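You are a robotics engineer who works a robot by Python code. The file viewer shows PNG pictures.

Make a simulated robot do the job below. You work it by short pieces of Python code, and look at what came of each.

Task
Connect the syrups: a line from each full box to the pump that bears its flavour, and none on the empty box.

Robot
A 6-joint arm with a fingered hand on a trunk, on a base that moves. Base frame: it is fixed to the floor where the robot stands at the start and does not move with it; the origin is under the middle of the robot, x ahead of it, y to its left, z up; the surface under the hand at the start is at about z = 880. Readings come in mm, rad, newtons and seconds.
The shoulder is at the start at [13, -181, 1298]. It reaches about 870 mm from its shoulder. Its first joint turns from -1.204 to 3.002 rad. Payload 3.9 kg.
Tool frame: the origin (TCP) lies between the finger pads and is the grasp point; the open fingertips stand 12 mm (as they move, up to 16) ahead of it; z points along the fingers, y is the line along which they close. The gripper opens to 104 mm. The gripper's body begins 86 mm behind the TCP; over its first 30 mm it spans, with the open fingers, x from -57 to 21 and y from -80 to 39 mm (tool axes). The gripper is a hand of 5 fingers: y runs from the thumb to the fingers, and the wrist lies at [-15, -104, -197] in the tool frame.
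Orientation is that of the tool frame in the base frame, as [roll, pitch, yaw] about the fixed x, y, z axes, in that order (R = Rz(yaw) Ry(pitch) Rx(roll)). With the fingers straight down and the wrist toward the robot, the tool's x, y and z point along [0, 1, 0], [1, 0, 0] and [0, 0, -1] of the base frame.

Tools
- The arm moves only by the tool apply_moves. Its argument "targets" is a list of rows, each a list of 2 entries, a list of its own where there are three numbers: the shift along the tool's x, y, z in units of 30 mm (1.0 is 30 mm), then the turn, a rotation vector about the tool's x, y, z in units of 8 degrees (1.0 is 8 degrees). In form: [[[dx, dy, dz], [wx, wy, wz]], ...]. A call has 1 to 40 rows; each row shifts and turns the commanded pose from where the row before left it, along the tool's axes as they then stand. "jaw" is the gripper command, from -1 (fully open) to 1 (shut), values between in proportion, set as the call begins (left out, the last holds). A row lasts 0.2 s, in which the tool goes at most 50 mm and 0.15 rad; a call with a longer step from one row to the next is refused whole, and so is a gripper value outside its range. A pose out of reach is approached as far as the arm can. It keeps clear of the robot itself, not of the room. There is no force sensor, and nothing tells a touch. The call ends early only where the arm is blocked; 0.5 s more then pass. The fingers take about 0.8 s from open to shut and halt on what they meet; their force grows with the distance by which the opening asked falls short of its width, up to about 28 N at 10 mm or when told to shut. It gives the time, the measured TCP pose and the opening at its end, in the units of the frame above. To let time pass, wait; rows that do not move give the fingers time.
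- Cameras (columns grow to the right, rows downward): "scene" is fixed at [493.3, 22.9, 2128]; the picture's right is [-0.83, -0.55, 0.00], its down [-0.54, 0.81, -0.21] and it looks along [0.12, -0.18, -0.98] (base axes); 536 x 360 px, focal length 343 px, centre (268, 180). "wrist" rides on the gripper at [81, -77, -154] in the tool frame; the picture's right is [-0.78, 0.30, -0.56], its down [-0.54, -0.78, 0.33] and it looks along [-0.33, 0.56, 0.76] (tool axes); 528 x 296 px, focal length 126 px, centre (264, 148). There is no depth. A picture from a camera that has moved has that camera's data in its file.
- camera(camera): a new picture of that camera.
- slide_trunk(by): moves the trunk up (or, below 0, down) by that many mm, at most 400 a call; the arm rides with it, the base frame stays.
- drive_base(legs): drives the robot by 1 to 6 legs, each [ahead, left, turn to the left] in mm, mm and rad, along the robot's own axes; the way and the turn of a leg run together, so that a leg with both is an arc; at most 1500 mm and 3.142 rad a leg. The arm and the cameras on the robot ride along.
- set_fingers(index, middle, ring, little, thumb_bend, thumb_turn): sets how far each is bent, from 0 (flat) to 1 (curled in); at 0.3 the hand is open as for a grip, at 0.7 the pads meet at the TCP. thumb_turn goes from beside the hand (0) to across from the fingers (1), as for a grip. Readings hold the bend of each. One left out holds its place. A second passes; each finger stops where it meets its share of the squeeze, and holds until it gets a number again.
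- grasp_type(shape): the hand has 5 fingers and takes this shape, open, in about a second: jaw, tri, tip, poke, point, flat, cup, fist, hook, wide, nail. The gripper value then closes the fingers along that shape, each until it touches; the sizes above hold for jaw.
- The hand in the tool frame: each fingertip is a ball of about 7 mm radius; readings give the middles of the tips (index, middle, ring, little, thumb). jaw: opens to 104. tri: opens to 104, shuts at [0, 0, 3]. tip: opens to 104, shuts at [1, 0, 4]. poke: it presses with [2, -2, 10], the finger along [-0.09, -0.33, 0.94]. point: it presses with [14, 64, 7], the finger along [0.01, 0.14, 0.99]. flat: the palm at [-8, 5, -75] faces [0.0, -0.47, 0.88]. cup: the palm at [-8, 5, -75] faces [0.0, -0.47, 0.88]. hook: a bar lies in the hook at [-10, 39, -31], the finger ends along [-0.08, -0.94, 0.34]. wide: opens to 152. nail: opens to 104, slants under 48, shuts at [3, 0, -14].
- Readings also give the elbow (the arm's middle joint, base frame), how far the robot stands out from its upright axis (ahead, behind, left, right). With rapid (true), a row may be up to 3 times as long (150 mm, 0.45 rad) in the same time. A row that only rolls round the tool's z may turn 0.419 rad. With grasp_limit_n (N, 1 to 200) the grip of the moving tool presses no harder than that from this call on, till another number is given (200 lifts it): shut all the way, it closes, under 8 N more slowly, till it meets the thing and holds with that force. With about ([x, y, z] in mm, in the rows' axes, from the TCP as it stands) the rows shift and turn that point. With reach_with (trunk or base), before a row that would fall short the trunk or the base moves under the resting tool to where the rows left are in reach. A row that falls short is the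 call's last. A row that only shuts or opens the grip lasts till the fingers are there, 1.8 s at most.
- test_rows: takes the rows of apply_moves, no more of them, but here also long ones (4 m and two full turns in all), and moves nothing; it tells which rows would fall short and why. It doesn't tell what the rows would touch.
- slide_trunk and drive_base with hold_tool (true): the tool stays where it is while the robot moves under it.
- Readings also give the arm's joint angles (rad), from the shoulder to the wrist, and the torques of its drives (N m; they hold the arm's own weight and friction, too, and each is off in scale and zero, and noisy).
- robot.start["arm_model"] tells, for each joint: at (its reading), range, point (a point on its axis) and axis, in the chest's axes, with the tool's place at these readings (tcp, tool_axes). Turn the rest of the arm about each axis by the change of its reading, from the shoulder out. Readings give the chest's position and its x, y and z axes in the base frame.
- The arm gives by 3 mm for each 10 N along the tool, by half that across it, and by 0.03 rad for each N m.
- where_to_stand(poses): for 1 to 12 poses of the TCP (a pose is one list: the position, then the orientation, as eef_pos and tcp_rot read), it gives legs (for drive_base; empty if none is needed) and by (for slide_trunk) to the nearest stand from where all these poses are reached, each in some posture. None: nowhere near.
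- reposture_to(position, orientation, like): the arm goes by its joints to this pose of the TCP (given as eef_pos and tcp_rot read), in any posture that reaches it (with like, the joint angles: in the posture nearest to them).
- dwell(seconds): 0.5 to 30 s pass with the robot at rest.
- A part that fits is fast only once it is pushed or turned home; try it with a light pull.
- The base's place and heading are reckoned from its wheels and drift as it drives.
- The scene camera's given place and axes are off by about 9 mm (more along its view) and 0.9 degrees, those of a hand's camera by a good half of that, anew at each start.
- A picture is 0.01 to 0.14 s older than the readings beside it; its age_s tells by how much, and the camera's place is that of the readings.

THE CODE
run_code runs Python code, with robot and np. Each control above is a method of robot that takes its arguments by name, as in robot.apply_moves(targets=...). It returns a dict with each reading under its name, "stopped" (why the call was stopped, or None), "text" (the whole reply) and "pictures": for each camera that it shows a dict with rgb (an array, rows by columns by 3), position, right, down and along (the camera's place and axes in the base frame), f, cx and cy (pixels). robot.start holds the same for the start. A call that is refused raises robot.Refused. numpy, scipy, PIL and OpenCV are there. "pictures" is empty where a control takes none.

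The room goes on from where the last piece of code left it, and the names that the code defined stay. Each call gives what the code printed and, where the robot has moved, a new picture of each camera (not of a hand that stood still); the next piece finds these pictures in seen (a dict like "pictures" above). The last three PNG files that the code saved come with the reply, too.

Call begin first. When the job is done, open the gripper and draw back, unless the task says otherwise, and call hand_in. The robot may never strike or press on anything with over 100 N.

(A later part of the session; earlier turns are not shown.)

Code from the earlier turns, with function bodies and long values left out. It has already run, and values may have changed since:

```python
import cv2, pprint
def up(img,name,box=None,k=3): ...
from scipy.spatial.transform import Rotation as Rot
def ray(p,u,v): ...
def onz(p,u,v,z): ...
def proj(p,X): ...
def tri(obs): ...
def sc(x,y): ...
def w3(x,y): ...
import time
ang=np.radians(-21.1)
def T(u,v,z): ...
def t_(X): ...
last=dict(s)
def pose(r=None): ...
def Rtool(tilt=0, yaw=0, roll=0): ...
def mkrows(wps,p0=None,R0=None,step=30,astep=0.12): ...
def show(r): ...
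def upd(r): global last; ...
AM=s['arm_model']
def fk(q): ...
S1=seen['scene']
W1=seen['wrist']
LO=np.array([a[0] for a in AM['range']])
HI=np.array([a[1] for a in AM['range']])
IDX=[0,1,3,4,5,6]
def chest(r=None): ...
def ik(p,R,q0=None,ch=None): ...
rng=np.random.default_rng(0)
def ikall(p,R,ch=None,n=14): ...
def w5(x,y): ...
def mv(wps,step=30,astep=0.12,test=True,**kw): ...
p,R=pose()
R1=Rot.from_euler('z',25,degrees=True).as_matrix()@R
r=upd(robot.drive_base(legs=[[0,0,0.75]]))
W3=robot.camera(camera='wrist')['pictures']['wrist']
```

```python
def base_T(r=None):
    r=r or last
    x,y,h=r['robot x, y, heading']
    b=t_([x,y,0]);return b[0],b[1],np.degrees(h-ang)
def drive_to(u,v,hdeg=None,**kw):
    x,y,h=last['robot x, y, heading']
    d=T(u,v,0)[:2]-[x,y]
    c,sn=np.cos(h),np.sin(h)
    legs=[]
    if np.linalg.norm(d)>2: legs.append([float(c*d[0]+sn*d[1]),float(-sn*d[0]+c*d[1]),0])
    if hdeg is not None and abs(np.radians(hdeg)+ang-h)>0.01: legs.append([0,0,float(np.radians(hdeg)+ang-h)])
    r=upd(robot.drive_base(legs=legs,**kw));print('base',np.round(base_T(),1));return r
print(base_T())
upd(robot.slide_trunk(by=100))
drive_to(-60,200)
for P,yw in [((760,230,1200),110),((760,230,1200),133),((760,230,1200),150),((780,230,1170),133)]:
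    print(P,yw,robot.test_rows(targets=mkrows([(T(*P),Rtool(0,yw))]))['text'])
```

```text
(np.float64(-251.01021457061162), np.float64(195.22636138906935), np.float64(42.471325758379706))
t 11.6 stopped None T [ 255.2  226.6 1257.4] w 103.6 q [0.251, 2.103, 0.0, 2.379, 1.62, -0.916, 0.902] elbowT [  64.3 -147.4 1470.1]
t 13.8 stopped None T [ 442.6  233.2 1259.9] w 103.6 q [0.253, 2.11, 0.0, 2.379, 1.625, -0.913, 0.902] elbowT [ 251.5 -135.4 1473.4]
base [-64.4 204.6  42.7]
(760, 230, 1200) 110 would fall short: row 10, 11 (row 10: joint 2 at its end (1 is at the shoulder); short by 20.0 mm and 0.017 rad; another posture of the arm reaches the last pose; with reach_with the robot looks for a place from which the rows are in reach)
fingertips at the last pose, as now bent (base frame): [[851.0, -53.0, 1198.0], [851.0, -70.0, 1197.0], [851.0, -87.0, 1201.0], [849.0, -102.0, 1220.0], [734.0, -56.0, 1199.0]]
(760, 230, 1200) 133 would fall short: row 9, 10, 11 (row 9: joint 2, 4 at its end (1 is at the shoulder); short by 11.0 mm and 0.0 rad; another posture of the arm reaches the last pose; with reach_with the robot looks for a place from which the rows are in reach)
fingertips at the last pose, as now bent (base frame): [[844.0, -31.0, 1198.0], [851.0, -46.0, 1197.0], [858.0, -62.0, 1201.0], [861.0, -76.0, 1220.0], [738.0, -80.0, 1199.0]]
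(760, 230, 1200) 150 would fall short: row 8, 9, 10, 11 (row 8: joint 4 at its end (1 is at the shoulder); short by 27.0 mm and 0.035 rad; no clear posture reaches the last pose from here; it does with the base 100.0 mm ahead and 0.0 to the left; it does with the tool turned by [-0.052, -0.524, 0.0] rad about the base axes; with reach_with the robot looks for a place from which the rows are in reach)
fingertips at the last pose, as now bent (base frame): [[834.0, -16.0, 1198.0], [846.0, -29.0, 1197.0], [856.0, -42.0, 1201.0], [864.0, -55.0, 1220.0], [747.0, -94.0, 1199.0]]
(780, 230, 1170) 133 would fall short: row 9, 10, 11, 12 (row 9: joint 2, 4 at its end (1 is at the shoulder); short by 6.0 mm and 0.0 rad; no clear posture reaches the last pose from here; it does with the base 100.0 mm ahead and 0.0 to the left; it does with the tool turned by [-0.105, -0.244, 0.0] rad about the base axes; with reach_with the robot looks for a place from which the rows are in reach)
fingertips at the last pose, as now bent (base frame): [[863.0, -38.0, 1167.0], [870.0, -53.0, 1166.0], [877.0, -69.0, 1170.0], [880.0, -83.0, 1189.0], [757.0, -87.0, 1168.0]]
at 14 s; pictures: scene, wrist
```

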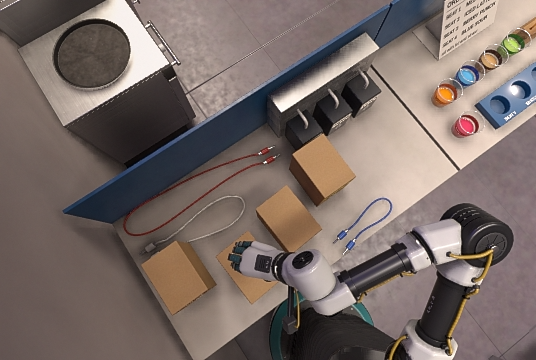

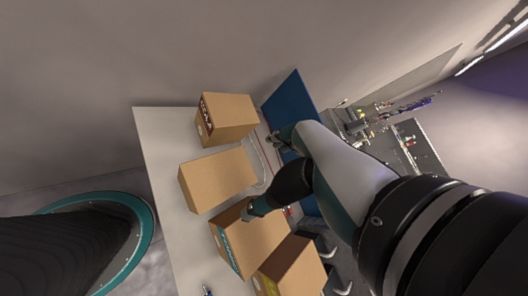

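```python
p,R=pose();w=seen['wrist']
CP=R.T@(w['position']-p);CR=R.T@np.stack([w['right'],w['down'],w['along']],1)
print(CP,np.round(CR,3))
def camat(p,R):
    M=R@CR
    return dict(position=p+R@CP,right=M[:,0],down=M[:,1],along=M[:,2],f=126.,cx=264.,cy=148.)
res=[]
for P in [(700,150,1200),(740,150,1200),(760,100,1200),(760,150,1180),(720,100,1170)]:
  for yw in (60,75,90,110):
    for tl in (0,-20,-35):
      for rl in (0,-20,20):
        R=Rtool(tl,yw,rl);p=T(*P)
        q,e,pts=ik(p,R)
        if e<1:
            c=camat(p,R)
            res.append((t_(c['position'])[0],P,yw,tl,rl,t_(c['position']),proj(c,T(549,262,1000)),np.round(q,2).tolist()))
res.sort(key=lambda a:-a[0])
for a in res[:15]: print(a[1:])
```

```text
[  79.9  -75.9 -152. ] [[-0.8 -0.5 -0.3]
 [ 0.3 -0.8  0.6]
 [-0.6  0.3  0.8]]
((720, 100, 1170), 60, 0, 20, array([ 743.2,  178.9, 1338.8]), array([157. , 247.7]), [-0.93, 2.48, 0.0, 0.81, 2.51, -1.11, 0.9])
((760, 100, 1200), 60, 0, 0, array([ 734.2,  207.2, 1352. ]), array([111.8, 350. ]), [-0.79, 2.46, 0.0, 1.11, 1.95, -0.88, 1.34])
((760, 150, 1180), 60, 0, 0, array([ 734.2,  257.2, 1332. ]), array([156.4, 334.3]), [-0.89, 2.57, 0.0, 1.07, 2.04, -0.86, 1.39])
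((700, 150, 1200), 60, 0, 20, array([ 723.2,  228.9, 1368.8]), array([187.4, 225.1]), [-0.83, 2.56, 0.0, 0.93, 2.49, -1.13, 1.02])
((720, 100, 1170), 75, 0, 20, array([ 722. ,  182.2, 1338.8]), array([133.7, 228. ]), [-0.93, 2.46, 0.0, 0.79, 2.58, -1.07, 0.6])
((760, 100, 1200), 75, -20, 0, array([ 719.5,  242.4, 1315.5]), array([-62.4, 363.5]), [-0.92, 2.56, 0.0, 0.97, 1.98, -0.97, 0.94])
((720, 100, 1170), 60, -20, 0, array([ 717.8,  248. , 1285.5]), array([ 36.9, 344.8]), [-0.9, 2.56, 0.0, 1.13, 1.92, -1.1, 1.29])
((740, 150, 1200), 60, 0, 0, array([ 714.2,  257.2, 1352. ]), array([159.1, 308.4]), [-0.77, 2.55, 0.0, 1.21, 1.94, -0.89, 1.46])
((760, 100, 1200), 75, 0, 0, array([ 707.3,  196.8, 1352. ]), array([ 65.1, 327.3]), [-0.71, 2.39, 0.0, 1.19, 1.92, -0.75, 1.1])
((760, 150, 1180), 75, 0, 0, array([ 707.3,  246.8, 1332. ]), array([112.1, 325.6]), [-0.81, 2.5, 0.0, 1.16, 1.99, -0.71, 1.18])
((760, 100, 1200), 75, -35, -20, array([ 704.6,  272.8, 1248. ]), array([ 3303.5, -2674.7]), [-0.93, 2.56, 0.0, 1.25, 1.36, -1.12, 1.49])
((700, 150, 1200), 75, 0, 20, array([ 702. ,  232.2, 1368.8]), array([170.8, 213.4]), [-0.83, 2.54, 0.0, 0.93, 2.54, -1.08, 0.73])
((720, 100, 1170), 90, 0, 20, array([ 700.6,  179.9, 1338.8]), array([118.3, 200.4]), [-0.95, 2.46, 0.0, 0.72, 2.68, -1.07, 0.27])
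((720, 100, 1170), 60, 0, 0, array([ 694.2,  207.2, 1322. ]), array([111. , 326.8]), [-0.63, 2.34, 0.0, 1.44, 1.63, -0.91, 1.62])
((760, 100, 1200), 60, 0, -20, array([ 693.1,  230.8, 1316.8]), array([-42.4, 662.5]), [-0.67, 2.34, 0.0, 1.48, 1.14, -0.97, 1.97])
at 14 s; pictures: none, as the robot has not moved
```

```python
r=mv([(T(620,130,1220),Rtool(0,90,5)),(T(720,110,1170),Rtool(0,66,20))])
if r:
    W4=r['pictures']['wrist'];up(W4['rgb'],'b.png',(0,60,330,296),4)
```

```text
t 17.5 stopped None T [ 719.4  113.1 1169.7] w 103.6 q [-0.906, 2.491, 0.0, 0.843, 2.524, -1.082, 0.82] elbowT [ 371.1   86.6 1435.7]
Traceback (most recent call last):
  File "code12", line 4, in <module>
    W4=r['pictures']['wrist'];up(W4['rgb'],'b.png',(0,60,330,296),4)
       ~~~~~~~~~~~~~^^^^^^^^^
KeyError: 'wrist'
at 18 s; pictures: scene, wrist
```

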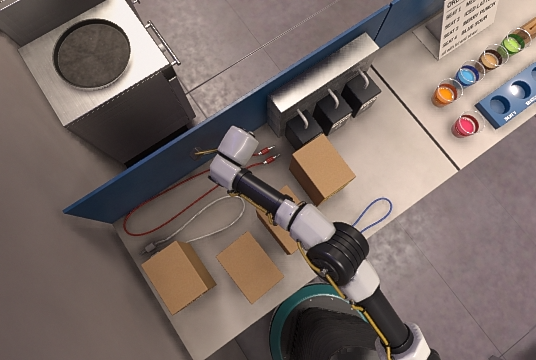

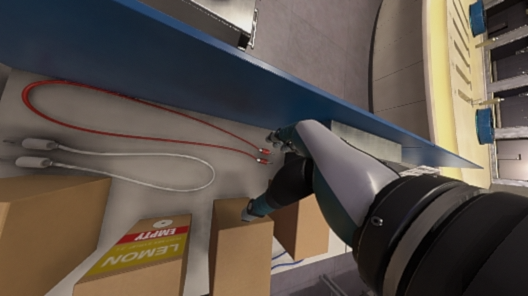

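```python
W4=seen['wrist'];up(W4['rgb'],'b.png',(0,60,330,296),4)
def poly(P,pts,f,z=884):
    X=np.array([t_(onz(P,*f(*a),z)) for a in pts]);return X,np.linalg.norm(np.diff(X,axis=0),axis=1).sum()
red=[(635,536),(560,553),(470,587),(370,632),(260,686),(180,728),(120,772),(98,820),(110,852),(150,861),(220,839),(300,790),(400,713),(480,652),(560,602),(610,580),(652,572)]
blue=[(990,842),(1020,812),(1060,760),(1100,722),(1135,712),(1160,726),(1166,755),(1145,786),(1100,812),(1055,838),(1020,875)]
white=[(228,895),(280,868),(340,815),(400,768),(460,722),(520,705),(565,713),(580,750),(560,790),(500,835),(420,863),(350,888),(290,910)]
for n,l in dict(red=red,blue=blue,white=white).items():
    X,L=poly(S1,l,sc);print(n,L);print(X[:,:2].round().tolist())
```

```text
red 1165.2567286753124
[[778.0, 13.0], [805.0, 80.0], [827.0, 167.0], [844.0, 267.0], [860.0, 377.0], [869.0, 457.0], [865.0, 523.0], [839.0, 561.0], [808.0, 566.0], [781.0, 541.0], [761.0, 480.0], [757.0, 398.0], [764.0, 285.0], [770.0, 194.0], [766.0, 107.0], [757.0, 56.0], [740.0, 20.0]]
blue 417.3552689663504
[[359.0, -84.0], [365.0, -123.0], [381.0, -182.0], [387.0, -233.0], [376.0, -265.0], [353.0, -276.0], [329.0, -263.0], [318.0, -230.0], [323.0, -182.0], [328.0, -134.0], [321.0, -88.0]]
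white 695.6101551062708
[[715.0, 500.0], [708.0, 449.0], [717.0, 380.0], [722.0, 313.0], [725.0, 245.0], [707.0, 191.0], [677.0, 162.0], [641.0, 170.0], [621.0, 205.0], [619.0, 272.0], [639.0, 345.0], [657.0, 408.0], [672.0, 461.0]]
at 18 s; pictures: b.png
```

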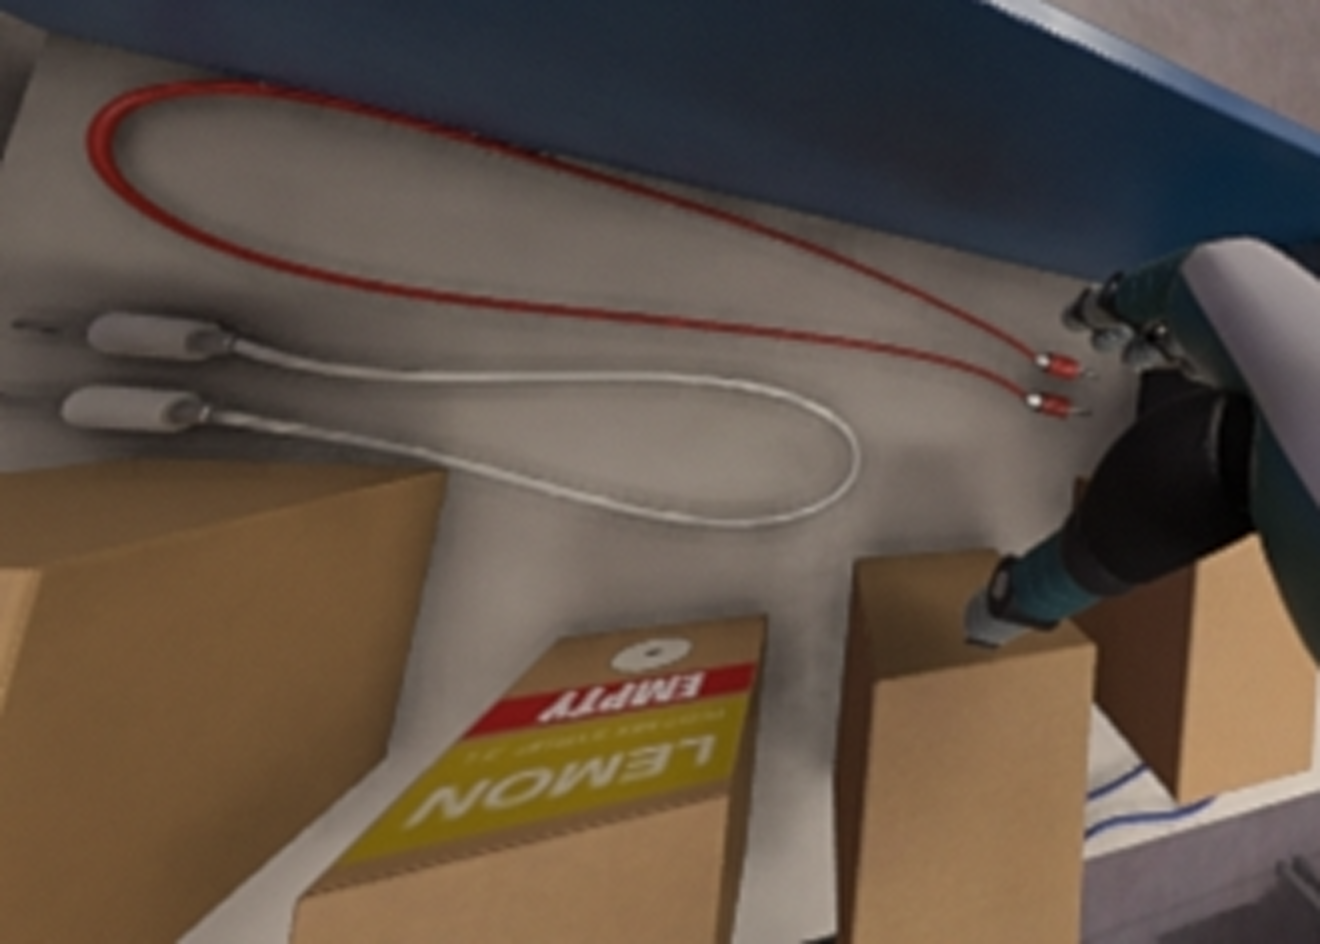

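```python
def w4(x,y): return ((x+.5)/4-.5,60+(y+.5)/4-.5)
for n,(b,z) in dict(wh1=((150,335),890),wh1tip=((15,325),890),wh2=((125,409),890),red1=((1062,365),890),red2=((1053,406),890),colaBR=((445,473),880),b3BL=((560,638),880),b3BR=((768,616),880),tonBL=((857,562),880),tonBR=((995,550),880),corner=((47,35),880),wall2=((1100,280),880),ledge=((0,165),880)).items():
    print(n,t_(onz(W4,*w4(*b),z)))
def w3b(x,y): return (60+(x+.5)/5-.5,(y+.5)/5-.5)
for n,(b,z) in dict(corner=((683,448),880),cola1=((917,535),880),cola2=((968,653),880),b3=((888,768),880),b3b=((952,916),880),floor1=((0,885),0),floor2=((640,765),0),ledge=((945,468),880)).items():
    print(n,t_(onz(W3,*w3b(*b),z)))
for n,a,b in [('cola TFL',(292,1180),(1035,374)),('cola TFR',(432,1075),(1100,533)),('cola TBR',(305,884),(1240,527)),('cola TBL',(166,980),(1177,402))]:
    X,e=tri([(S1,*sc(*a)),(W3,*w3b(*b))]);print(n,t_(X),e)
X,e=tri([(S1,62.5,210.5),(W3,*w3b(1370,292))]);print('wall top',t_(X),e)
for sh in ['tri','tip','nail','wide','jaw']:
    r=robot.grasp_type(shape=sh);print(sh,r['bend'],r['fingertips'],r['grip_width'])
last=r
```

```text
wh1 [718.7 522.7 890. ]
wh1tip [717.2 564.  890. ]
wh2 [678.8 523.6 890. ]
red1 [776.2 -17.  890. ]
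red2 [735.2 -12.3 890. ]
colaBR [649.5 402.3 880. ]
b3BL [542.6 328.4 880. ]
b3BR [548.8 205.3 880. ]
tonBL [588.2 145.8 880. ]
tonBR [596.2  25.7 880. ]
corner [870.4 591.2 880. ]
wall2 [872.3 -54.7 880. ]
ledge [797.5 591.8 880. ]
corner [302.1 596.1 880. ]
cola1 [479.5 521.3 880. ]
cola2 [484.  400.3 880. ]
b3 [370.3 317.3 880. ]
b3b [377.7 195.9 880. ]
floor1 [-324.3  628.8    0. ]
floor2 [350.9 616.5   0. ]
ledge [543.6 597.9 880. ]
cola TFL [ 475.1  520.1 1072.8] [array([ 0.3, -0.7]), array([-0.4, -0.6])]
cola TFR [ 477.1  398.9 1067.7] [array([ 0.3, -0.4]), array([-0.2, -0.4])]
cola TBR [ 648.3  401.3 1072.7] [array([ 0.2, -0.2]), array([-0.1, -0.2])]
cola TBL [ 648.5  525.3 1069.9] [array([-0.,  0.]), array([0., 0.])]
wall top [ 880.8  595.3 1177.5] [array([ 0. , -0.1]), array([-0. , -0.1])]
tri [0.31, 0.3, 0.93, 0.92, 0.3, 0.97] [[9.3, 58.2, 3.0], [-9.1, 58.0, 4.3], [-24.8, -7.9, -50.8], [-36.6, -9.2, -55.4], [0.3, -58.0, 1.7]] 101.7
tip [0.31, 0.91, 0.95, 0.96, 0.3, 0.97] [[-0.7, 58.6, 3.7], [-9.6, -3.2, -44.1], [-25.6, -7.4, -54.9], [-37.0, -7.0, -61.7], [0.3, -58.0, 1.7]] 103.5
nail [0.31, 0.93, 0.95, 0.96, 0.3, 0.97] [[-0.3, 57.8, 2.3], [-9.4, -3.6, -47.9], [-25.6, -7.4, -54.9], [-35.7, -9.1, -61.6], [-1.4, -59.7, 2.0]] 103.6
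wide [0.15, 0.17, 0.17, 0.11, 0.01, 1.0] [[5.3, 82.4, -13.3], [-10.5, 80.6, -12.0], [-29.2, 78.2, -12.8], [-46.6, 70.1, -29.2], [-0.7, -83.5, -13.6]] 150.3
jaw [0.3, 0.29, 0.26, 0.23, 0.28, 0.97] [[5.5, 59.9, 1.9], [-11.2, 62.2, 3.2], [-27.9, 66.5, -2.0], [-43.3, 63.1, -22.3], [1.5, -60.9, 1.1]] 97.0
at 22 s; pictures: scene, wrist
```

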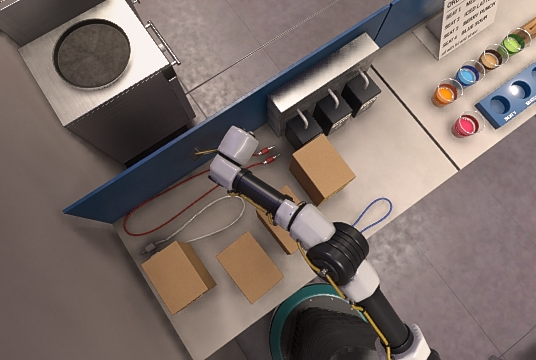

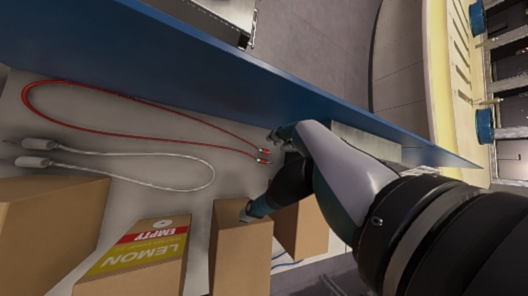

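```python
r=mv([(T(620,130,1230),Rtool(0,90,5)),(T(480,190,1260),Rtool(0,125,0))])
drive_to(-250,0,0)
def chestrel(r=None):
    r=r or last
    x,y,h=r['robot x, y, heading'];Rh=Rot.from_euler('z',h).as_matrix()
    c,Cm=chest(r)
    return Rh.T@(c-[x,y,0]),Rot.from_matrix(Rh.T@Cm).as_euler('xyz')
CH=[]
def rec():
    c,e=chestrel();CH.append((last['trunk travel left (down, up)'][0],c,e));print(last['trunk travel left (down, up)'],c,np.round(e,3).tolist(),last['stands out'])
rec()
for i in range(3):
    upd(robot.slide_trunk(by=-100));rec()
```

```text
t 25.2 stopped None T [ 484.2  186.2 1258.4] w 97.1 q [0.513, 1.55, 0.0, 2.302, 1.393, -1.559, 0.871] elbowT [ 313.6 -144.1 1305.6]
t 29.4 stopped None T [ 139.9 -383.9 1257.6] w 97.1 q [0.513, 1.546, 0.0, 2.304, 1.391, -1.56, 0.873] elbowT [-206.  -514.4 1309.8]
base [-251.9   -3.7    0. ]
[-402.0, 55.0] [ -25.4   -0.8 1299.5] [0.004, 0.008, 0.002] [464.0, 294.0, 293.0, 586.0]
t 31.5 stopped None T [ 152.  -381.5 1138. ] w 97.1 q [0.527, 1.566, 0.0, 2.307, 1.408, -1.55, 0.88] elbowT [-193.8 -510.3 1205.6]
[-302.0, 155.0] [ -10.5   -1.5 1196.3] [0.004, 0.066, 0.002] [478.0, 294.0, 293.0, 585.0]
t 33.7 stopped None T [ 172.8 -381.4  995.1] w 97.1 q [0.545, 1.524, 0.0, 2.309, 1.388, -1.593, 0.873] elbowT [-158.8 -510.4 1086.7]
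[-202.0, 255.0] [  18.4   -0.5 1097.1] [0.004, 0.17, 0.002] [501.0, 294.0, 293.0, 586.0]
t 35.9 stopped None T [ 193.4 -380.9  825.6] w 97.1 q [0.56, 1.522, 0.0, 2.311, 1.393, -1.604, 0.874] elbowT [-121.3 -513.2  962.7]
[-102.0, 355.0] [ 58.5   0.1 984.4] [0.004, 0.328, 0.003] [525.0, 294.0, 293.0, 585.0]
at 36 s; pictures: scene, wrist
```

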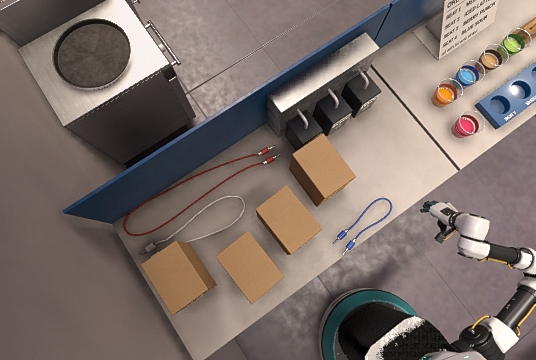

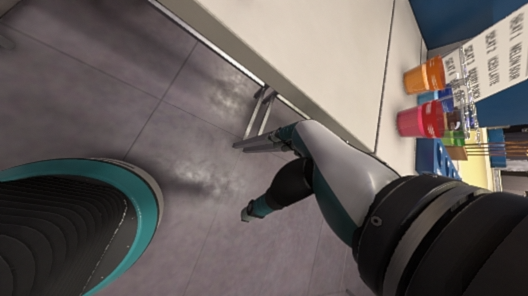

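```python
upd(robot.slide_trunk(by=300));rec()
from scipy.interpolate import interp1d
_h=np.array([55,0,-100,-200,-300]);_x=[-27,-25.4,-10.5,18.4,58.5];_z=[1354,1299.5,1196.3,1097.1,984.4];_p=[0,.008,.066,.17,.328]
def chest_at(u,v,hd,h):
    Rh=Rot.from_euler('z',ang+np.radians(hd)).as_matrix()
    f=lambda y: float(interp1d(_h,y)(h))
    return T(u,v,0)+Rh@[f(_x),-1,f(_z)],Rh@Rot.from_euler('y',f(_p)).as_matrix()
# fast FK / IK
AX=np.array(AM['axis'])[IDX];AX/=np.linalg.norm(AX,axis=1)[:,None];PT=np.array(AM['point'])[IDX];AT=np.array(AM['at'])[IDX]
KK=[np.array([[0,-a[2],a[1]],[a[2],0,-a[0]],[-a[1],a[0],0]]) for a in AX];K2=[k@k for k in KK]
TCP0=np.array(AM['tcp']);RT0=np.array(AM['tool_axes']).T;lo=LO[IDX];hi=HI[IDX];I3=np.eye(3)
def fk6(q):
    Rr=I3;tt=np.zeros(3);P=np.zeros((6,3));A=np.zeros((6,3))
    for i in range(6):
        P[i]=Rr@PT[i]+tt;A[i]=Rr@AX[i];d=q[i]-AT[i]
        Ri=I3+np.sin(d)*KK[i]+(1-np.cos(d))*K2[i]
        tt=tt+Rr@(PT[i]-Ri@PT[i]);Rr=Rr@Ri
    return Rr@TCP0+tt,Rr@RT0,P,A
def ik6(p,R,q0,ch,it=40):
    c,Cm=ch;pl=Cm.T@(p-c);Rl=Cm.T@R;q=np.array(q0,float)
    if len(q)==7:q=q[IDX]
    for k in range(it):
        a,b,P,A=fk6(q)
        e=np.r_[pl-a,300*cv2.Rodrigues(Rl@b.T)[0].ravel()]
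        if np.linalg.norm(e)<.3:break
        J=np.r_[np.cross(A,a-P).T,300*A.T]
        dq=np.linalg.solve(J.T@J+100*np.eye(6),J.T@e);m=np.abs(dq).max()
        q=np.clip(q+dq*min(1,.5/m),lo,hi)
    return q,np.linalg.norm(e),t_(P@Cm.T+c)
def ik6all(p,R,ch,n=16):
    sols=[]
    for i in range(n):
        q,e,P=ik6(p,R,rng.uniform(lo,hi),ch)
        if e<1 and not any(np.abs(q-a[0]).max()<.05 for a in sols): sols.append((q,P))
    return sols
def marg(q): return min((q-lo).min(),(hi-q).min())
t0=time.time()
for nm,P,tl,yw,rl in [('pump',(665,-281,925),20,0,0),('pump roll',(665,-281,925),20,0,20)]:
  print(nm,'wrist',t_(T(*P)+Rtool(tl,yw,rl)@[-15,-104,-197]))
  for bu,bv,hd in [(0,0,0),(0,0,-30),(0,100,-45),(0,-200,20)]:
    for h in (0,-200):
      for q,Pj in ik6all(T(*P),Rtool(tl,yw,rl),chest_at(bu,bv,hd,h),10):
        print('  ',(bu,bv,hd,h),np.round(q,2).tolist(),'m %.2f'%marg(q),'elbow',Pj[2].round())
print(time.time()-t0)
```

```text
t 42.5 stopped None T [ 192.6 -379.8 1120. ] w 97.1 q [-0.387, 2.398, 0.0, 2.044, 1.785, -0.632, 0.859] elbowT [-114.1 -403.5 1511.9]
[-402.0, 55.0] [ -25.1   -1.4 1297.1] [0.004, 0.01, 0.002] [526.0, 294.0, 293.0, 487.0]
pump wrist [ 583.5 -177.  1105. ]
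   (0, 0, 0, 0) [0.81, 0.09, 1.03, 2.58, 1.47, -1.55] m 0.28 elbow [ 272. -209. 1092.]
   (0, 0, 0, 0) [0.84, -0.09, 0.73, -0.75, -1.32, 1.85] m 0.32 elbow [ 278. -150. 1100.]
   (0, 0, 0, -200) [1.11, -0.11, 1.26, -0.76, -1.81, 1.43] m 0.20 elbow [ 341. -142.  921.]
   (0, 0, 0, -200) [1.09, 0.12, 1.54, 2.55, 1.99, -1.91] m 0.02 elbow [ 337. -219.  916.]
   (0, -200, 20, 0) [0.72, -0.09, 0.93, -0.79, -1.61, 2.05] m 0.31 elbow [ 289. -254. 1071.]
   (0, -200, 20, 0) [0.69, 0.1, 1.24, 2.49, 1.77, -1.35] m 0.24 elbow [ 304. -314. 1065.]
pump roll wrist [ 583.5 -244.8 1129.7]
   (0, 0, 0, 0) [0.85, 0.01, 0.85, -0.3, -1.41, 1.74] m 0.41 elbow [ 282. -183. 1103.]
   (0, 0, 0, -200) [1.16, 0.02, 1.31, -0.32, -1.98, 1.55] m 0.02 elbow [ 351. -185.  935.]
   (0, 0, -30, -200) [1.47, -0.35, 0.7, 2.8, 1.66, -1.7] m 0.05 elbow [ 285. -239. 1038.]
1.719076156616211
at 43 s; pictures: scene, wrist
```

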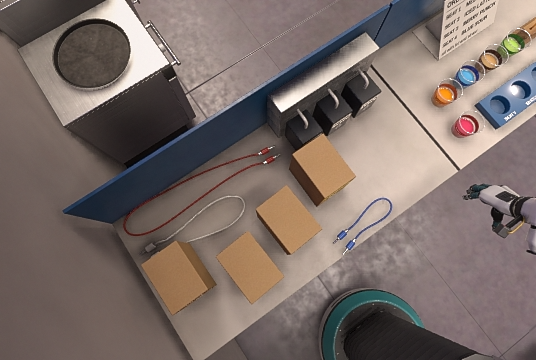

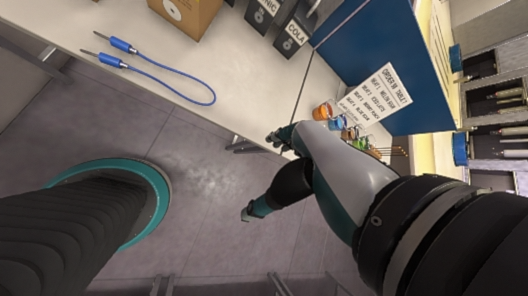

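```python
w=seen['wrist']
for px in [(160,280),(270,275),(283,272),(100,293)]: print(t_(onz(w,*px,0)))
OB={'lemon':([495,-166,880],[664,-42,1074]),'tonic':([417,20,880],[597,149,1074]),'empty':([370,196,880],[550,329,1074]),'cola':([475,399,880],[650,526,1074]),
'p1':([686,-196,880],[785,-110,1020]),'p2':([686,-324,880],[785,-238,1020]),'p3':([686,-452,880],[785,-366,1020]),'pipes':([718,-420,1020],[785,-145,1075]),'rack':([783,-478,880],[868,-82,1127]),
'back':([868,-2000,880],[890,596,1180]),'left':([-2000,615,0],[2000,700,2500]),'table':([296,-2000,850],[868,596,880])}
HS=[((-30,20,-55),30),((-5,20,-55),28),((-30,-10,-90),32),((-5,-10,-90),30),((-15,-40,-120),40),((2,-52,-72),24),((-15,-70,-153),42),((-15,-104,-197),55),((88,-86,-168),30),((50,-78,-160),12),((3,-35,-30),13),((5,35,-25),13),((-11,35,-25),13)]
HP=np.array([h[0] for h in HS],float);HR=np.array([h[1] for h in HS],float)
def clear(p,R,Pj=None,skip=()):
    pts=t_(HP@R.T+p);rad=HR;nm=['h%d'%i for i in range(len(HR))]
    if Pj is not None:
        fa=np.array([Pj[2]+(Pj[4]-Pj[2])*a for a in (0,.2,.4,.6,.8)]);ua=np.array([Pj[1]+(Pj[2]-Pj[1])*a for a in (.5,.75)])
        pts=np.r_[pts,fa,ua];rad=np.r_[HR,[72,58,48,42,48],[50,55]];nm+=['elbow','f1','f2','f3','f4','u1','u2']
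    best=(1e9,)
    for k,(a,b) in OB.items():
        if k in skip: continue
        d=np.linalg.norm(np.maximum(0,np.maximum(np.array(a)-pts,pts-np.array(b))),axis=1)-rad
        i=d.argmin()
        if d[i]<best[0]: best=(round(d[i]),k,nm[i])
    return best
SEEDS={'down':[.8,0,.9,-.3,-1.3,1.3],'up':[-.5,2.2,1.6,1.7,-.8,1.5],'up2':[-.5,2.3,1.6,1.5,-.9,2.7],'out':[.6,1.2,1.8,1.2,-1.4,1.5]}
def search(poses,bus=(-150,-75,0,60),bvs=range(-500,300,100),hds=(-50,-25,0,25,50),hs=(55,-50,-150,-250),skip=(),seeds=('down','up2'),top=4):
    for sd in seeds:
        out=[]
        for bu in bus:
         for bv in bvs:
          for hd in hds:
           for h in hs:
            ch=chest_at(bu,bv,hd,h);sh=ch[0]+ch[1]@[40,-177,0]
            if any(np.linalg.norm(p+R@[-15,-104,-197]-sh)>660 for p,R in poses): continue
            q=SEEDS[sd];m=9;cl=(99,);ok=True
            for p,R in poses:
                q,e,Pj=ik6(p,R,q,ch,25)
                if e>1: ok=False;break
                m=min(m,marg(q));cl=min(cl,clear(p,R,Pj,skip))
            if ok: out.append((min(m,.35)*100+min(cl[0],30),(bu,bv,hd,h),round(m,2),cl,np.round(q,2).tolist(),Pj[2].round()))
        out.sort(key=lambda a:-a[0])
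        print(sd,len(out))
        for a in out[:top]: print('   ',*a[1:])
t0=time.time()
for rl in (0,20):
    print('pump2 roll',rl);search([(T(665,-281,925),Rtool(20,0,rl))],skip=('table','p2'))
print('red2');search([(T(735,-12,892),Rtool(0,82,0))],skip=('table','lemon'))
print(time.time()-t0)
```

```text
[-776.6 -448.    -0. ]
[ -762.8 -1504.5     0. ]
[ -735.4 -1687.5     0. ]
[-839.5 -138.5    0. ]
pump2 roll 0
down 127
    (-150, -200, 50, -50) 0.41 (-22, 'lemon', 'h7') [0.85, 0.6, 0.7, -0.32, -1.6, 2.09] [ 284. -249. 1082.]
    (-150, -100, 50, -50) 0.42 (-22, 'lemon', 'h7') [0.62, 0.8, 0.88, -0.08, -1.59, 2.06] [ 280. -234. 1073.]
    (-150, 0, 50, -50) 0.53 (-22, 'lemon', 'h7') [0.4, 1.0, 0.9, 0.19, -1.48, 2.06] [ 273. -206. 1093.]
    (-150, 0, 50, -150) 0.41 (-22, 'lemon', 'h7') [0.09, 1.41, 1.24, 0.71, -1.59, 2.25] [ 283. -269. 1091.]
up2 31
    (-150, 0, 50, -150) 0.47 (-22, 'lemon', 'h7') [-0.03, 1.49, 1.26, 0.83, -1.53, 2.32] [ 284. -273. 1115.]
    (-150, 200, 50, -150) 0.61 (-22, 'lemon', 'h7') [-0.3, 1.57, 0.65, 1.19, -1.04, 1.88] [ 285.  -73. 1130.]
    (-75, 0, 50, 55) 0.58 (-22, 'lemon', 'h7') [-0.06, 0.96, 1.16, 0.3, -1.42, 2.38] [ 290. -265. 1165.]
    (-75, 100, 25, -250) 0.43 (-22, 'lemon', 'h7') [-0.2, 2.14, 1.56, 1.37, -1.25, 2.42] [ 282. -237. 1181.]
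pump2 roll 20
down 130
    (-150, -300, 50, -50) 0.42 (33, 'pipes', 'h8') [0.93, 0.54, 0.74, -0.08, -1.59, 2.19] [ 286. -324. 1094.]
    (-150, -200, 25, -150) 0.42 (33, 'pipes', 'h8') [1.38, 0.19, 0.52, -0.32, -1.58, 1.96] [ 280. -266. 1073.]
    (-150, -200, 50, 55) 0.45 (33, 'pipes', 'h8') [0.78, 0.63, 0.49, 0.03, -1.24, 2.16] [ 279. -270. 1187.]
    (-150, -200, 50, -50) 0.38 (33, 'pipes', 'h8') [0.69, 0.76, 0.97, 0.18, -1.63, 2.16] [ 284. -314. 1076.]
up2 34
    (-150, -200, 50, -250) 0.4 (33, 'pipes', 'h8') [-0.01, 2.0, 1.47, 1.59, -1.39, 2.6] [ 308. -398. 1158.]
    (-150, -100, 50, -150) 0.49 (33, 'pipes', 'h8') [-0.18, 1.71, 1.36, 1.33, -1.3, 2.51] [ 292. -359. 1178.]
    (-150, 0, 50, -50) 0.66 (33, 'pipes', 'h8') [0.2, 1.2, 0.97, 0.78, -1.35, 2.11] [ 269. -259. 1137.]
    (-75, -100, 50, 55) 0.52 (33, 'pipes', 'h8') [-0.04, 0.98, 1.32, 0.58, -1.39, 2.48] [ 296. -364. 1173.]
red2
down 118
    (-150, -100, 50, -250) 0.55 (-6, 'tonic', 'h7') [1.47, 0.58, 0.75, -0.11, -1.45, 0.5] [349. -64. 967.]
    (-150, 100, 50, -250) 0.6 (-6, 'tonic', 'h7') [-0.23, 1.97, 1.18, 1.6, -0.8, 0.91] [ 325.  -86. 1133.]
    (-75, -300, 50, -250) 0.5 (-6, 'tonic', 'h7') [1.61, 0.21, 0.53, -0.41, -1.44, 0.78] [ 371. -151.  994.]
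    (-75, -200, 50, -150) 0.64 (-6, 'tonic', 'h7') [1.15, 0.34, 0.79, -0.26, -1.37, 0.75] [ 356. -134. 1010.]
up2 36
    (-150, 100, 50, -250) 0.6 (-6, 'tonic', 'h7') [-0.23, 1.97, 1.18, 1.6, -0.8, 0.91] [ 325.  -86. 1133.]
    (-75, 0, 50, -150) 0.48 (-6, 'tonic', 'h7') [-0.65, 2.09, 1.51, 1.21, -0.64, 1.65] [ 396. -161. 1242.]
    (-75, 0, 50, -250) 0.66 (-6, 'tonic', 'h7') [-0.01, 1.9, 1.64, 1.23, -1.05, 1.35] [ 387. -212. 1129.]
    (-75, 100, 50, -150) 1.01 (-6, 'tonic', 'h7') [-0.15, 1.56, 1.5, 0.96, -0.99, 1.2] [ 361. -172. 1133.]
10.455996751785278
at 43 s; pictures: none, as the robot has not moved
```

```python
r=mv([(T(192,-380,1230),Rtool(0,90,0))])
drive_to(-130,-200,50)
print(last['stands out'],last['trunk travel left (down, up)'])
def check(wps,skip=('table',),verbose=True,ch=None,q=None,start=None):
    p0,R0=start or pose();ch=ch or chest();q=np.array(last['joint angles'] if q is None else q);m=9;cl=(999,);ok=True
    for p1,R1 in wps:
        rv=Rot.from_matrix(R0.T@R1).as_rotvec()
        n=max(1,int(np.ceil(max(np.linalg.norm(p1-p0)/20,np.linalg.norm(rv)/.08))))
        for i in range(1,n+1):
            p=p0+(p1-p0)*i/n;R=R0@Rot.from_rotvec(rv*i/n).as_matrix()
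            q,e,Pj=ik6(p,R,q,ch)
            if e>1: ok=False
            m=min(m,marg(q));c=clear(p,R,Pj,skip)
            if c[0]<cl[0]: cl=c+(t_(p).round().tolist(),)
        p0,R0=p1,R1
    if verbose: print('check ok',ok,'margin %.2f'%m,cl,'q',np.round(q,2).tolist(),'elbow',Pj[2].round())
    return ok,m,cl,q
check([(T(380,-250,1150),Rtool(10,60,0)),(T(400,-260,1000),Rtool(20,30,10))])
```

```text
t 46.5 stopped None T [ 191.8 -380.7 1233.7] w 97.1 q [0.079, 2.072, 0.0, 2.162, 1.609, -0.831, 0.724] elbowT [-218.3 -471.3 1459.9]
t 51.1 stopped None T [ 448.5 -101.2 1232.3] w 97.1 q [0.08, 2.07, 0.0, 2.161, 1.611, -0.834, 0.721] elbowT [ 256.3 -470.1 1458.6]
base [-127.1 -194.3   50.1]
[516.0, 320.0, 284.0, 557.0] [-401.0, 57.0]
check ok False margin 0.00 (124, 'lemon', 'h10', [400.0, -260.0, 1000.0]) q [-0.43, 1.22, 2.51, 0.62, -1.87, 2.84] elbow [ 172. -460. 1048.]
at 51 s; pictures: scene, wrist
```

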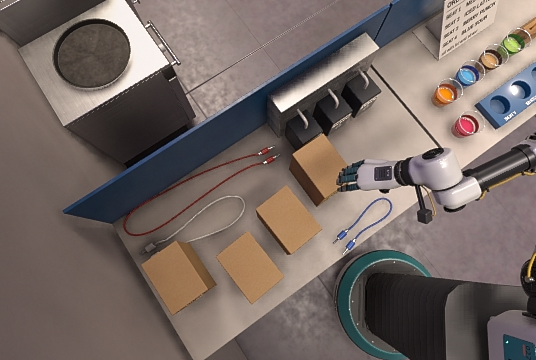

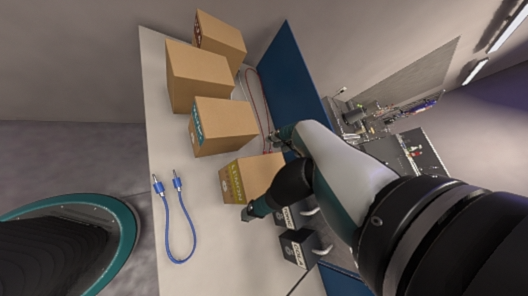

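```python
cal=[(T(380,-150,1100),Rtool(0,90,0)),(T(340,-60,960),Rtool(15,95,0)),(T(400,-110,960),Rtool(20,0,0)),(T(520,-320,980),Rtool(20,0,20)),(T(340,30,980),Rtool(30,10,10))]
search(cal,bus=(-400,-325,-250,-175),bvs=range(-400,201,100),hds=(0,25,50),hs=(0,-100,-200),skip=('table',),seeds=('down','out','up'))
```

```text
down 5
    (-325, -200, 50, 0) 0.2 (56, 'tonic', 'h8') [0.8, 0.01, 0.98, -0.66, -1.72, 2.36] [ -11. -110. 1090.]
    (-250, 0, 25, 0) 0.11 (56, 'tonic', 'h8') [0.47, -0.29, 1.52, -0.88, -1.66, 1.91] [ -48.    2. 1031.]
    (-250, -300, 50, 0) 0.07 (56, 'tonic', 'h8') [0.92, -0.2, 0.73, -0.79, -1.72, 2.56] [  22. -150. 1126.]
    (-325, -300, 50, -100) 0.05 (56, 'tonic', 'h8') [1.23, -0.1, 0.6, -0.72, -1.77, 2.43] [   8. -130. 1092.]
out 5
    (-325, -200, 50, 0) 0.2 (56, 'tonic', 'h8') [0.8, 0.01, 0.98, -0.66, -1.72, 2.36] [ -11. -110. 1090.]
    (-250, 0, 25, 0) 0.11 (56, 'tonic', 'h8') [0.47, -0.29, 1.52, -0.88, -1.66, 1.91] [ -48.    2. 1031.]
    (-250, -300, 50, 0) 0.07 (56, 'tonic', 'h8') [0.92, -0.2, 0.73, -0.79, -1.72, 2.56] [  22. -150. 1126.]
    (-325, -300, 50, -100) 0.05 (56, 'tonic', 'h8') [1.23, -0.1, 0.6, -0.72, -1.77, 2.43] [   8. -130. 1092.]
up 0
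at 51 s; pictures: none, as the robot has not moved
```

```python
drive_to(-320,-120,50)
upd(robot.slide_trunk(by=-50))
cands=[((330,-60,1100),0,110,0),((340,-60,980),15,95,0),((350,-20,990),20,60,0),((340,40,990),25,30,10),((400,-110,980),20,10,10),((400,-110,1000),40,10,0),((430,-260,1000),20,20,20),((520,-330,990),25,15,25),((520,-330,1050),10,60,10),((420,-280,1100),0,90,0),((420,-280,1050),30,60,-15),((400,-200,1150),20,110,10)]
st=None;q=None
for P,tl,yw,rl in cands:
    w=(T(*P),Rtool(tl,yw,rl));print(P,tl,yw,rl,end=' ')
    ok,m,cl,q=check([w],q=q,start=st);st=w
```

```text
t 55.7 stopped None T [ 254.9  -24.7 1233. ] w 97.1 q [0.08, 2.073, 0.0, 2.162, 1.611, -0.833, 0.724] elbowT [  61.3 -398.6 1458.4]
base [-319.4 -118.4   50.1]
t 57.3 stopped None T [ 255.4  -25.9 1183.2] w 97.1 q [0.143, 2.016, 0.0, 2.182, 1.583, -0.894, 0.726] elbowT [  69.2 -402.1 1390.7]
(330, -60, 1100) 0 110 0 check ok True margin 0.33 (86, 'tonic', 'h11', [330.0, -60.0, 1100.0]) q [-0.1, 1.84, 2.09, 1.1, -1.06, 1.29] elbow [ 104. -395. 1331.]
(340, -60, 980) 15 95 0 check ok True margin 0.42 (72, 'tonic', 'h11', [334.0, -60.0, 1049.0]) q [-0.4, 1.63, 2.02, 0.68, -0.86, 1.79] elbow [ 109. -406. 1254.]
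(350, -20, 990) 20 60 0 check ok True margin 0.13 (59, 'tonic', 'h11', [350.0, -20.0, 990.0]) q [-0.72, 2.28, 2.01, 0.82, -0.91, 2.87] elbow [ 134. -253. 1385.]
(340, 40, 990) 25 30 10 check ok False margin 0.00 (50, 'tonic', 'h11', [344.0, 18.0, 990.0]) q [-0.84, 2.57, 1.88, 1.45, -0.72, 3.0] elbow [ 120. -159. 1404.]
(400, -110, 980) 20 10 10 check ok False margin 0.00 (54, 'tonic', 'h11', [347.0, 23.0, 989.0]) q [-0.81, 2.39, 1.72, 1.58, -0.96, 3.0] elbow [ 134. -213. 1388.]
(400, -110, 1000) 40 10 0 check ok False margin 0.00 (81, 'lemon', 'h11', [400.0, -110.0, 984.0]) q [-0.82, 2.36, 1.92, 1.11, -1.22, 3.0] elbow [ 138. -220. 1380.]
(430, -260, 1000) 20 20 20 check ok False margin 0.00 (78, 'lemon', 'h11', [407.0, -147.0, 1000.0]) q [-0.34, 1.75, 1.73, 1.31, -1.21, 2.56] elbow [  97. -396. 1146.]
(520, -330, 990) 25 15 25 check ok False margin 0.49 (96, 'lemon', 'h10', [445.0, -272.0, 998.0]) q [-0.59, 1.81, 1.15, 1.64, -0.83, 2.19] elbow [ 124. -375. 1294.]
(520, -330, 1050) 10 60 10 check ok True margin 0.58 (128, 'p3', 'h11', [520.0, -330.0, 1035.0]) q [-0.53, 1.89, 1.04, 1.78, -0.84, 1.12] elbow [ 126. -360. 1321.]
(420, -280, 1100) 0 90 0 check ok False margin 0.47 (114, 'lemon', 'h11', [420.0, -280.0, 1100.0]) q [0.2, 1.38, 1.86, 0.99, -1.54, 1.1] elbow [ 108. -384. 1340.]
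(420, -280, 1050) 30 60 -15 check ok False margin 0.35 (115, 'lemon', 'h11', [420.0, -280.0, 1095.0]) q [-0.38, 1.25, 2.16, 0.39, -1.34, 2.09] elbow [ 122. -383. 1274.]
(400, -200, 1150) 20 110 10 check ok False margin 0.22 (93, 'lemon', 'h11', [406.0, -225.0, 1119.0]) q [0.76, 1.2, 1.52, 1.23, -1.77, 0.63] elbow [  99. -417. 1289.]
at 58 s; pictures: scene, wrist
```

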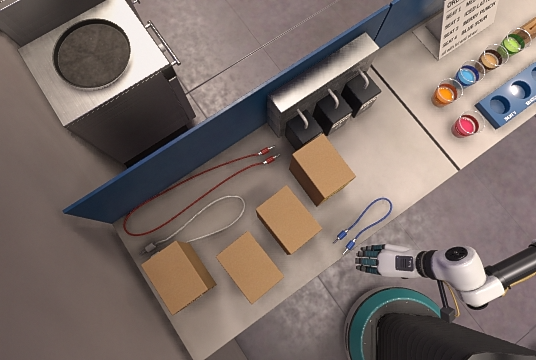

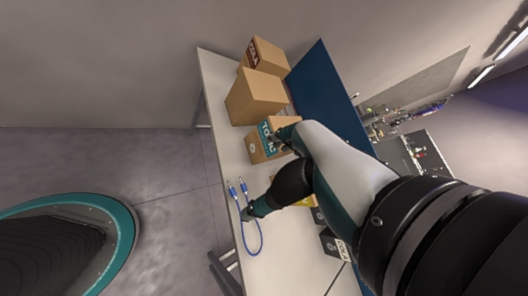

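```python
def smin(q):
    a,b,P,A=fk6(q);J=np.r_[np.cross(A,P[4]-P).T,300*A.T];return np.linalg.svd(J,compute_uv=False)[-1]
def search(poses,bus=(-150,-75,0,60),bvs=range(-500,301,100),hds=(-25,0,25,50),hs=(55,-50,-150,-250),skip=('table',),seeds=('down','up'),top=4):
    for sd in seeds:
        out=[]
        for bu in bus:
         for bv in bvs:
          for hd in hds:
           for h in hs:
            ch=chest_at(bu,bv,hd,h);sh=ch[0]+ch[1]@[40,-177,0]
            if any(np.linalg.norm(p+R@[-15,-104,-197]-sh)>655 for p,R in poses): continue
            q=SEEDS[sd];m=9;cl=(99,);ok=True;sm=999
            for p,R in poses:
                q,e,Pj=ik6(p,R,q,ch,25)
                if e>1: ok=False;break
                m=min(m,marg(q));cl=min(cl,clear(p,R,Pj,skip));sm=min(sm,smin(q))
            if ok: out.append((min(m,.35)*100+min(cl[0],30)+min(sm,70)*.7,(bu,bv,hd,h),round(m,2),round(sm),cl,np.round(q,2).tolist(),Pj[2].round()))
        out.sort(key=lambda a:-a[0])
        print(sd,len(out))
        for a in out[:top]: print('   ',*a[1:])
def check(wps,skip=('table',),verbose=True,ch=None,q=None,start=None):
    p0,R0=start or pose();ch=ch or chest();q=np.array(last['joint angles'] if q is None else q);m=9;cl=(999,);ok=True;sm=999
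    for p1,R1 in wps:
        rv=Rot.from_matrix(R0.T@R1).as_rotvec()
        n=max(1,int(np.ceil(max(np.linalg.norm(p1-p0)/20,np.linalg.norm(rv)/.08))))
        for i in range(1,n+1):
            p=p0+(p1-p0)*i/n;R=R0@Rot.from_rotvec(rv*i/n).as_matrix()
            q,e,Pj=ik6(p,R,q,ch)
            if e>1: ok=False
            m=min(m,marg(q));c=clear(p,R,Pj,skip);sm=min(sm,smin(q))
            if c[0]<cl[0]: cl=c+(t_(p).round().tolist(),)
        p0,R0=p1,R1
    if verbose: print('check ok',ok,'margin %.2f sv %d'%(m,sm),cl,'q',np.round(q,2).tolist(),'elbow',Pj[2].round())
    return ok,m,cl,q,sm
print(smin(np.array(last['joint angles'])[IDX]))
print('blue grasp + lemon insertion')
search([(T(359,-55,893),Rtool(15,95,0)),(T(400,-80,950),Rtool(15,50,0)),(T(470,-104,925),Rtool(20,0,10))],bus=(-400,-300,-200,-100),hds=(-25,0,25,50,75),skip=('table','lemon'))
print('box grasp')
search([(T(580,-104,1040),Rtool(0,0,0)),(T(400,-300,1060),Rtool(0,0,0))],bus=(-400,-300,-200,-100,0),hds=(-25,0,25,50,75),skip=('table','lemon'))
```

```text
51.4283277700415
blue grasp + lemon insertion
down 71
    (-300, 0, 50, 55) 0.51 73 (21, 'tonic', 'h7') [0.47, 0.64, 0.93, -0.0, -1.5, 2.26] [  91. -120. 1133.]
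    (-300, 100, 25, -50) 0.48 75 (21, 'tonic', 'h7') [0.95, 0.32, 0.75, -0.33, -1.5, 1.9] [  82.  -35. 1081.]
    (-200, 0, 25, 55) 0.46 115 (21, 'tonic', 'h7') [0.59, 0.09, 1.05, -0.48, -1.55, 2.09] [  88.  -97. 1098.]
    (-200, 100, 25, 55) 0.47 119 (21, 'tonic', 'h7') [0.48, 0.29, 1.18, -0.29, -1.54, 2.02] [  83.  -71. 1088.]
up 8
    (-300, 0, 50, 55) 0.51 73 (21, 'tonic', 'h7') [0.47, 0.64, 0.93, -0.0, -1.5, 2.26] [  91. -120. 1133.]
    (-200, 200, 25, 55) 0.54 84 (21, 'tonic', 'h7') [0.39, 0.51, 1.19, -0.07, -1.47, 1.99] [  79.  -45. 1100.]
    (-100, 100, 25, 55) 0.28 98 (21, 'tonic', 'h7') [0.15, 0.29, 1.65, -0.28, -1.72, 2.06] [  98. -109. 1047.]
    (-200, 300, 25, 55) 0.63 38 (21, 'tonic', 'h7') [0.34, 0.7, 1.09, 0.12, -1.32, 1.93] [  79.   -1. 1127.]
box grasp
down 3
    (0, 300, 0, 55) 0.2 80 (57, 'tonic', 'h5') [0.26, 0.86, 1.6, 0.21, -1.8, 1.42] [  97. -130. 1156.]
    (0, 300, -25, -150) 0.05 62 (40, 'tonic', 'f1') [1.26, 0.13, 1.23, -0.53, -1.96, 0.72] [ 228.  -50. 1036.]
    (0, 300, -25, -50) 0.09 29 (57, 'tonic', 'h5') [1.01, 0.12, 1.18, -0.49, -1.77, 0.85] [ 189.  -29. 1088.]
up 0
at 58 s; pictures: none, as the robot has not moved
```

```python
VIEWS=[]
STAND=[0]
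def snap(tag=''):
    global last
    r=robot.camera(camera='wrist');w=dict(r['pictures']['wrist'])
    if 'eef_pos' in r: last={**last,**{k:v for k,v in r.items() if k!='pictures'}}
    M=np.stack([w['right'],w['down'],w['along']],1)
    w['R']=M@CR.T;w['p']=w['position']-w['R']@CP;w['stand']=STAND[0];w['tag']=tag;w['q']=last['joint angles'];w['tips']=last['fingertips'];w['pose']=pose()
    VIEWS.append(w);return w
r=robot.camera(camera='wrist');print([k for k in r])
st=pose();q=None;plan=[]
rng=np.random.default_rng(3)
tries=0
while len(plan)<16 and tries<1500:
    tries+=1
    w=(T(rng.uniform(290,430),rng.uniform(-300,60),rng.uniform(960,1130)),Rtool(rng.uniform(-15,40),rng.uniform(45,150),rng.uniform(-25,30)))
    c=camat(*w);px=proj(c,np.array([T(495,-104,930),T(420,83,930)]));dz=(np.array([T(495,-104,930),T(420,83,930)])-c['position'])@c['along']
    if not np.any((px[:,0]>20)&(px[:,0]<240)&(px[:,1]>15)&(px[:,1]<280)&(dz>0)): continue
    ok,m,cl,q1,sm=check([w],q=q,start=st,verbose=False,skip=())
    if ok and m>.2 and sm>30 and cl[0]>35:
        plan.append(w);st=w;q=q1;print(t_(w[0]).round(),round(m,2),round(sm),cl[:3],np.round(q1,2).tolist())
print(tries)
```

```text
['stopped', 'text', 'taken', 'pictures']
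[ 384.  -79. 1094.] 0.25 46 (81, 'lemon', 'h11') [-0.45, 2.31, 1.86, 1.46, -1.05, 2.36]
[ 358.  -62. 1083.] 0.28 65 (60, 'tonic', 'h11') [-0.23, 1.9, 2.02, 1.01, -0.88, 0.95]
[ 379.  -59. 1020.] 0.51 37 (45, 'lemon', 'h0') [-0.5, 2.06, 1.68, 1.88, -0.47, 0.97]
[ 393.  -74. 1086.] 0.5 53 (47, 'lemon', 'h0') [-0.4, 2.07, 1.97, 0.88, -1.06, 1.95]
[ 359.  -93. 1019.] 0.48 37 (56, 'lemon', 'h0') [-0.49, 2.09, 1.57, 2.24, -0.66, 0.46]
[ 376. -191. 1094.] 0.44 41 (56, 'lemon', 'h0') [-0.36, 2.13, 1.61, 1.73, -1.29, 1.38]
[ 384.  -29. 1120.] 0.3 77 (73, 'lemon', 'h11') [-0.39, 2.27, 1.9, 1.21, -0.84, 1.88]
[356. -53. 981.] 0.32 65 (58, 'tonic', 'h11') [-0.52, 1.94, 1.87, 1.31, -0.66, 2.3]
[ 329. -197.  988.] 0.27 37 (91, 'table', 'h12') [-0.61, 1.65, 2.19, 0.39, -1.74, 2.49]
[ 350. -105.  981.] 0.33 46 (104, 'table', 'h10') [-0.65, 1.7, 2.11, 0.17, -1.27, 2.37]
[ 381.  -84. 1002.] 0.21 59 (62, 'lemon', 'h1') [-0.7, 2.35, 1.71, 1.63, -0.84, 1.99]
[ 340.  -24. 1027.] 0.24 95 (58, 'tonic', 'h11') [-0.68, 2.18, 2.13, 0.47, -1.18, 2.61]
[ 413. -129. 1002.] 0.41 48 (37, 'lemon', 'h11') [-0.43, 1.72, 1.87, 0.65, -0.98, 1.71]
[ 316.  -81. 1051.] 0.47 39 (47, 'lemon', 'h11') [-0.14, 1.79, 2.04, 1.33, -1.21, 2.03]
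[ 366.  -52. 1067.] 0.48 40 (47, 'tonic', 'h11') [-0.2, 1.78, 1.94, 1.1, -0.77, 1.02]
[ 342.  -51. 1099.] 0.27 47 (50, 'tonic', 'h11') [-0.43, 2.3, 2.13, 1.02, -1.2, 2.47]
172
at 60 s; pictures: none, as the robot has not moved
```

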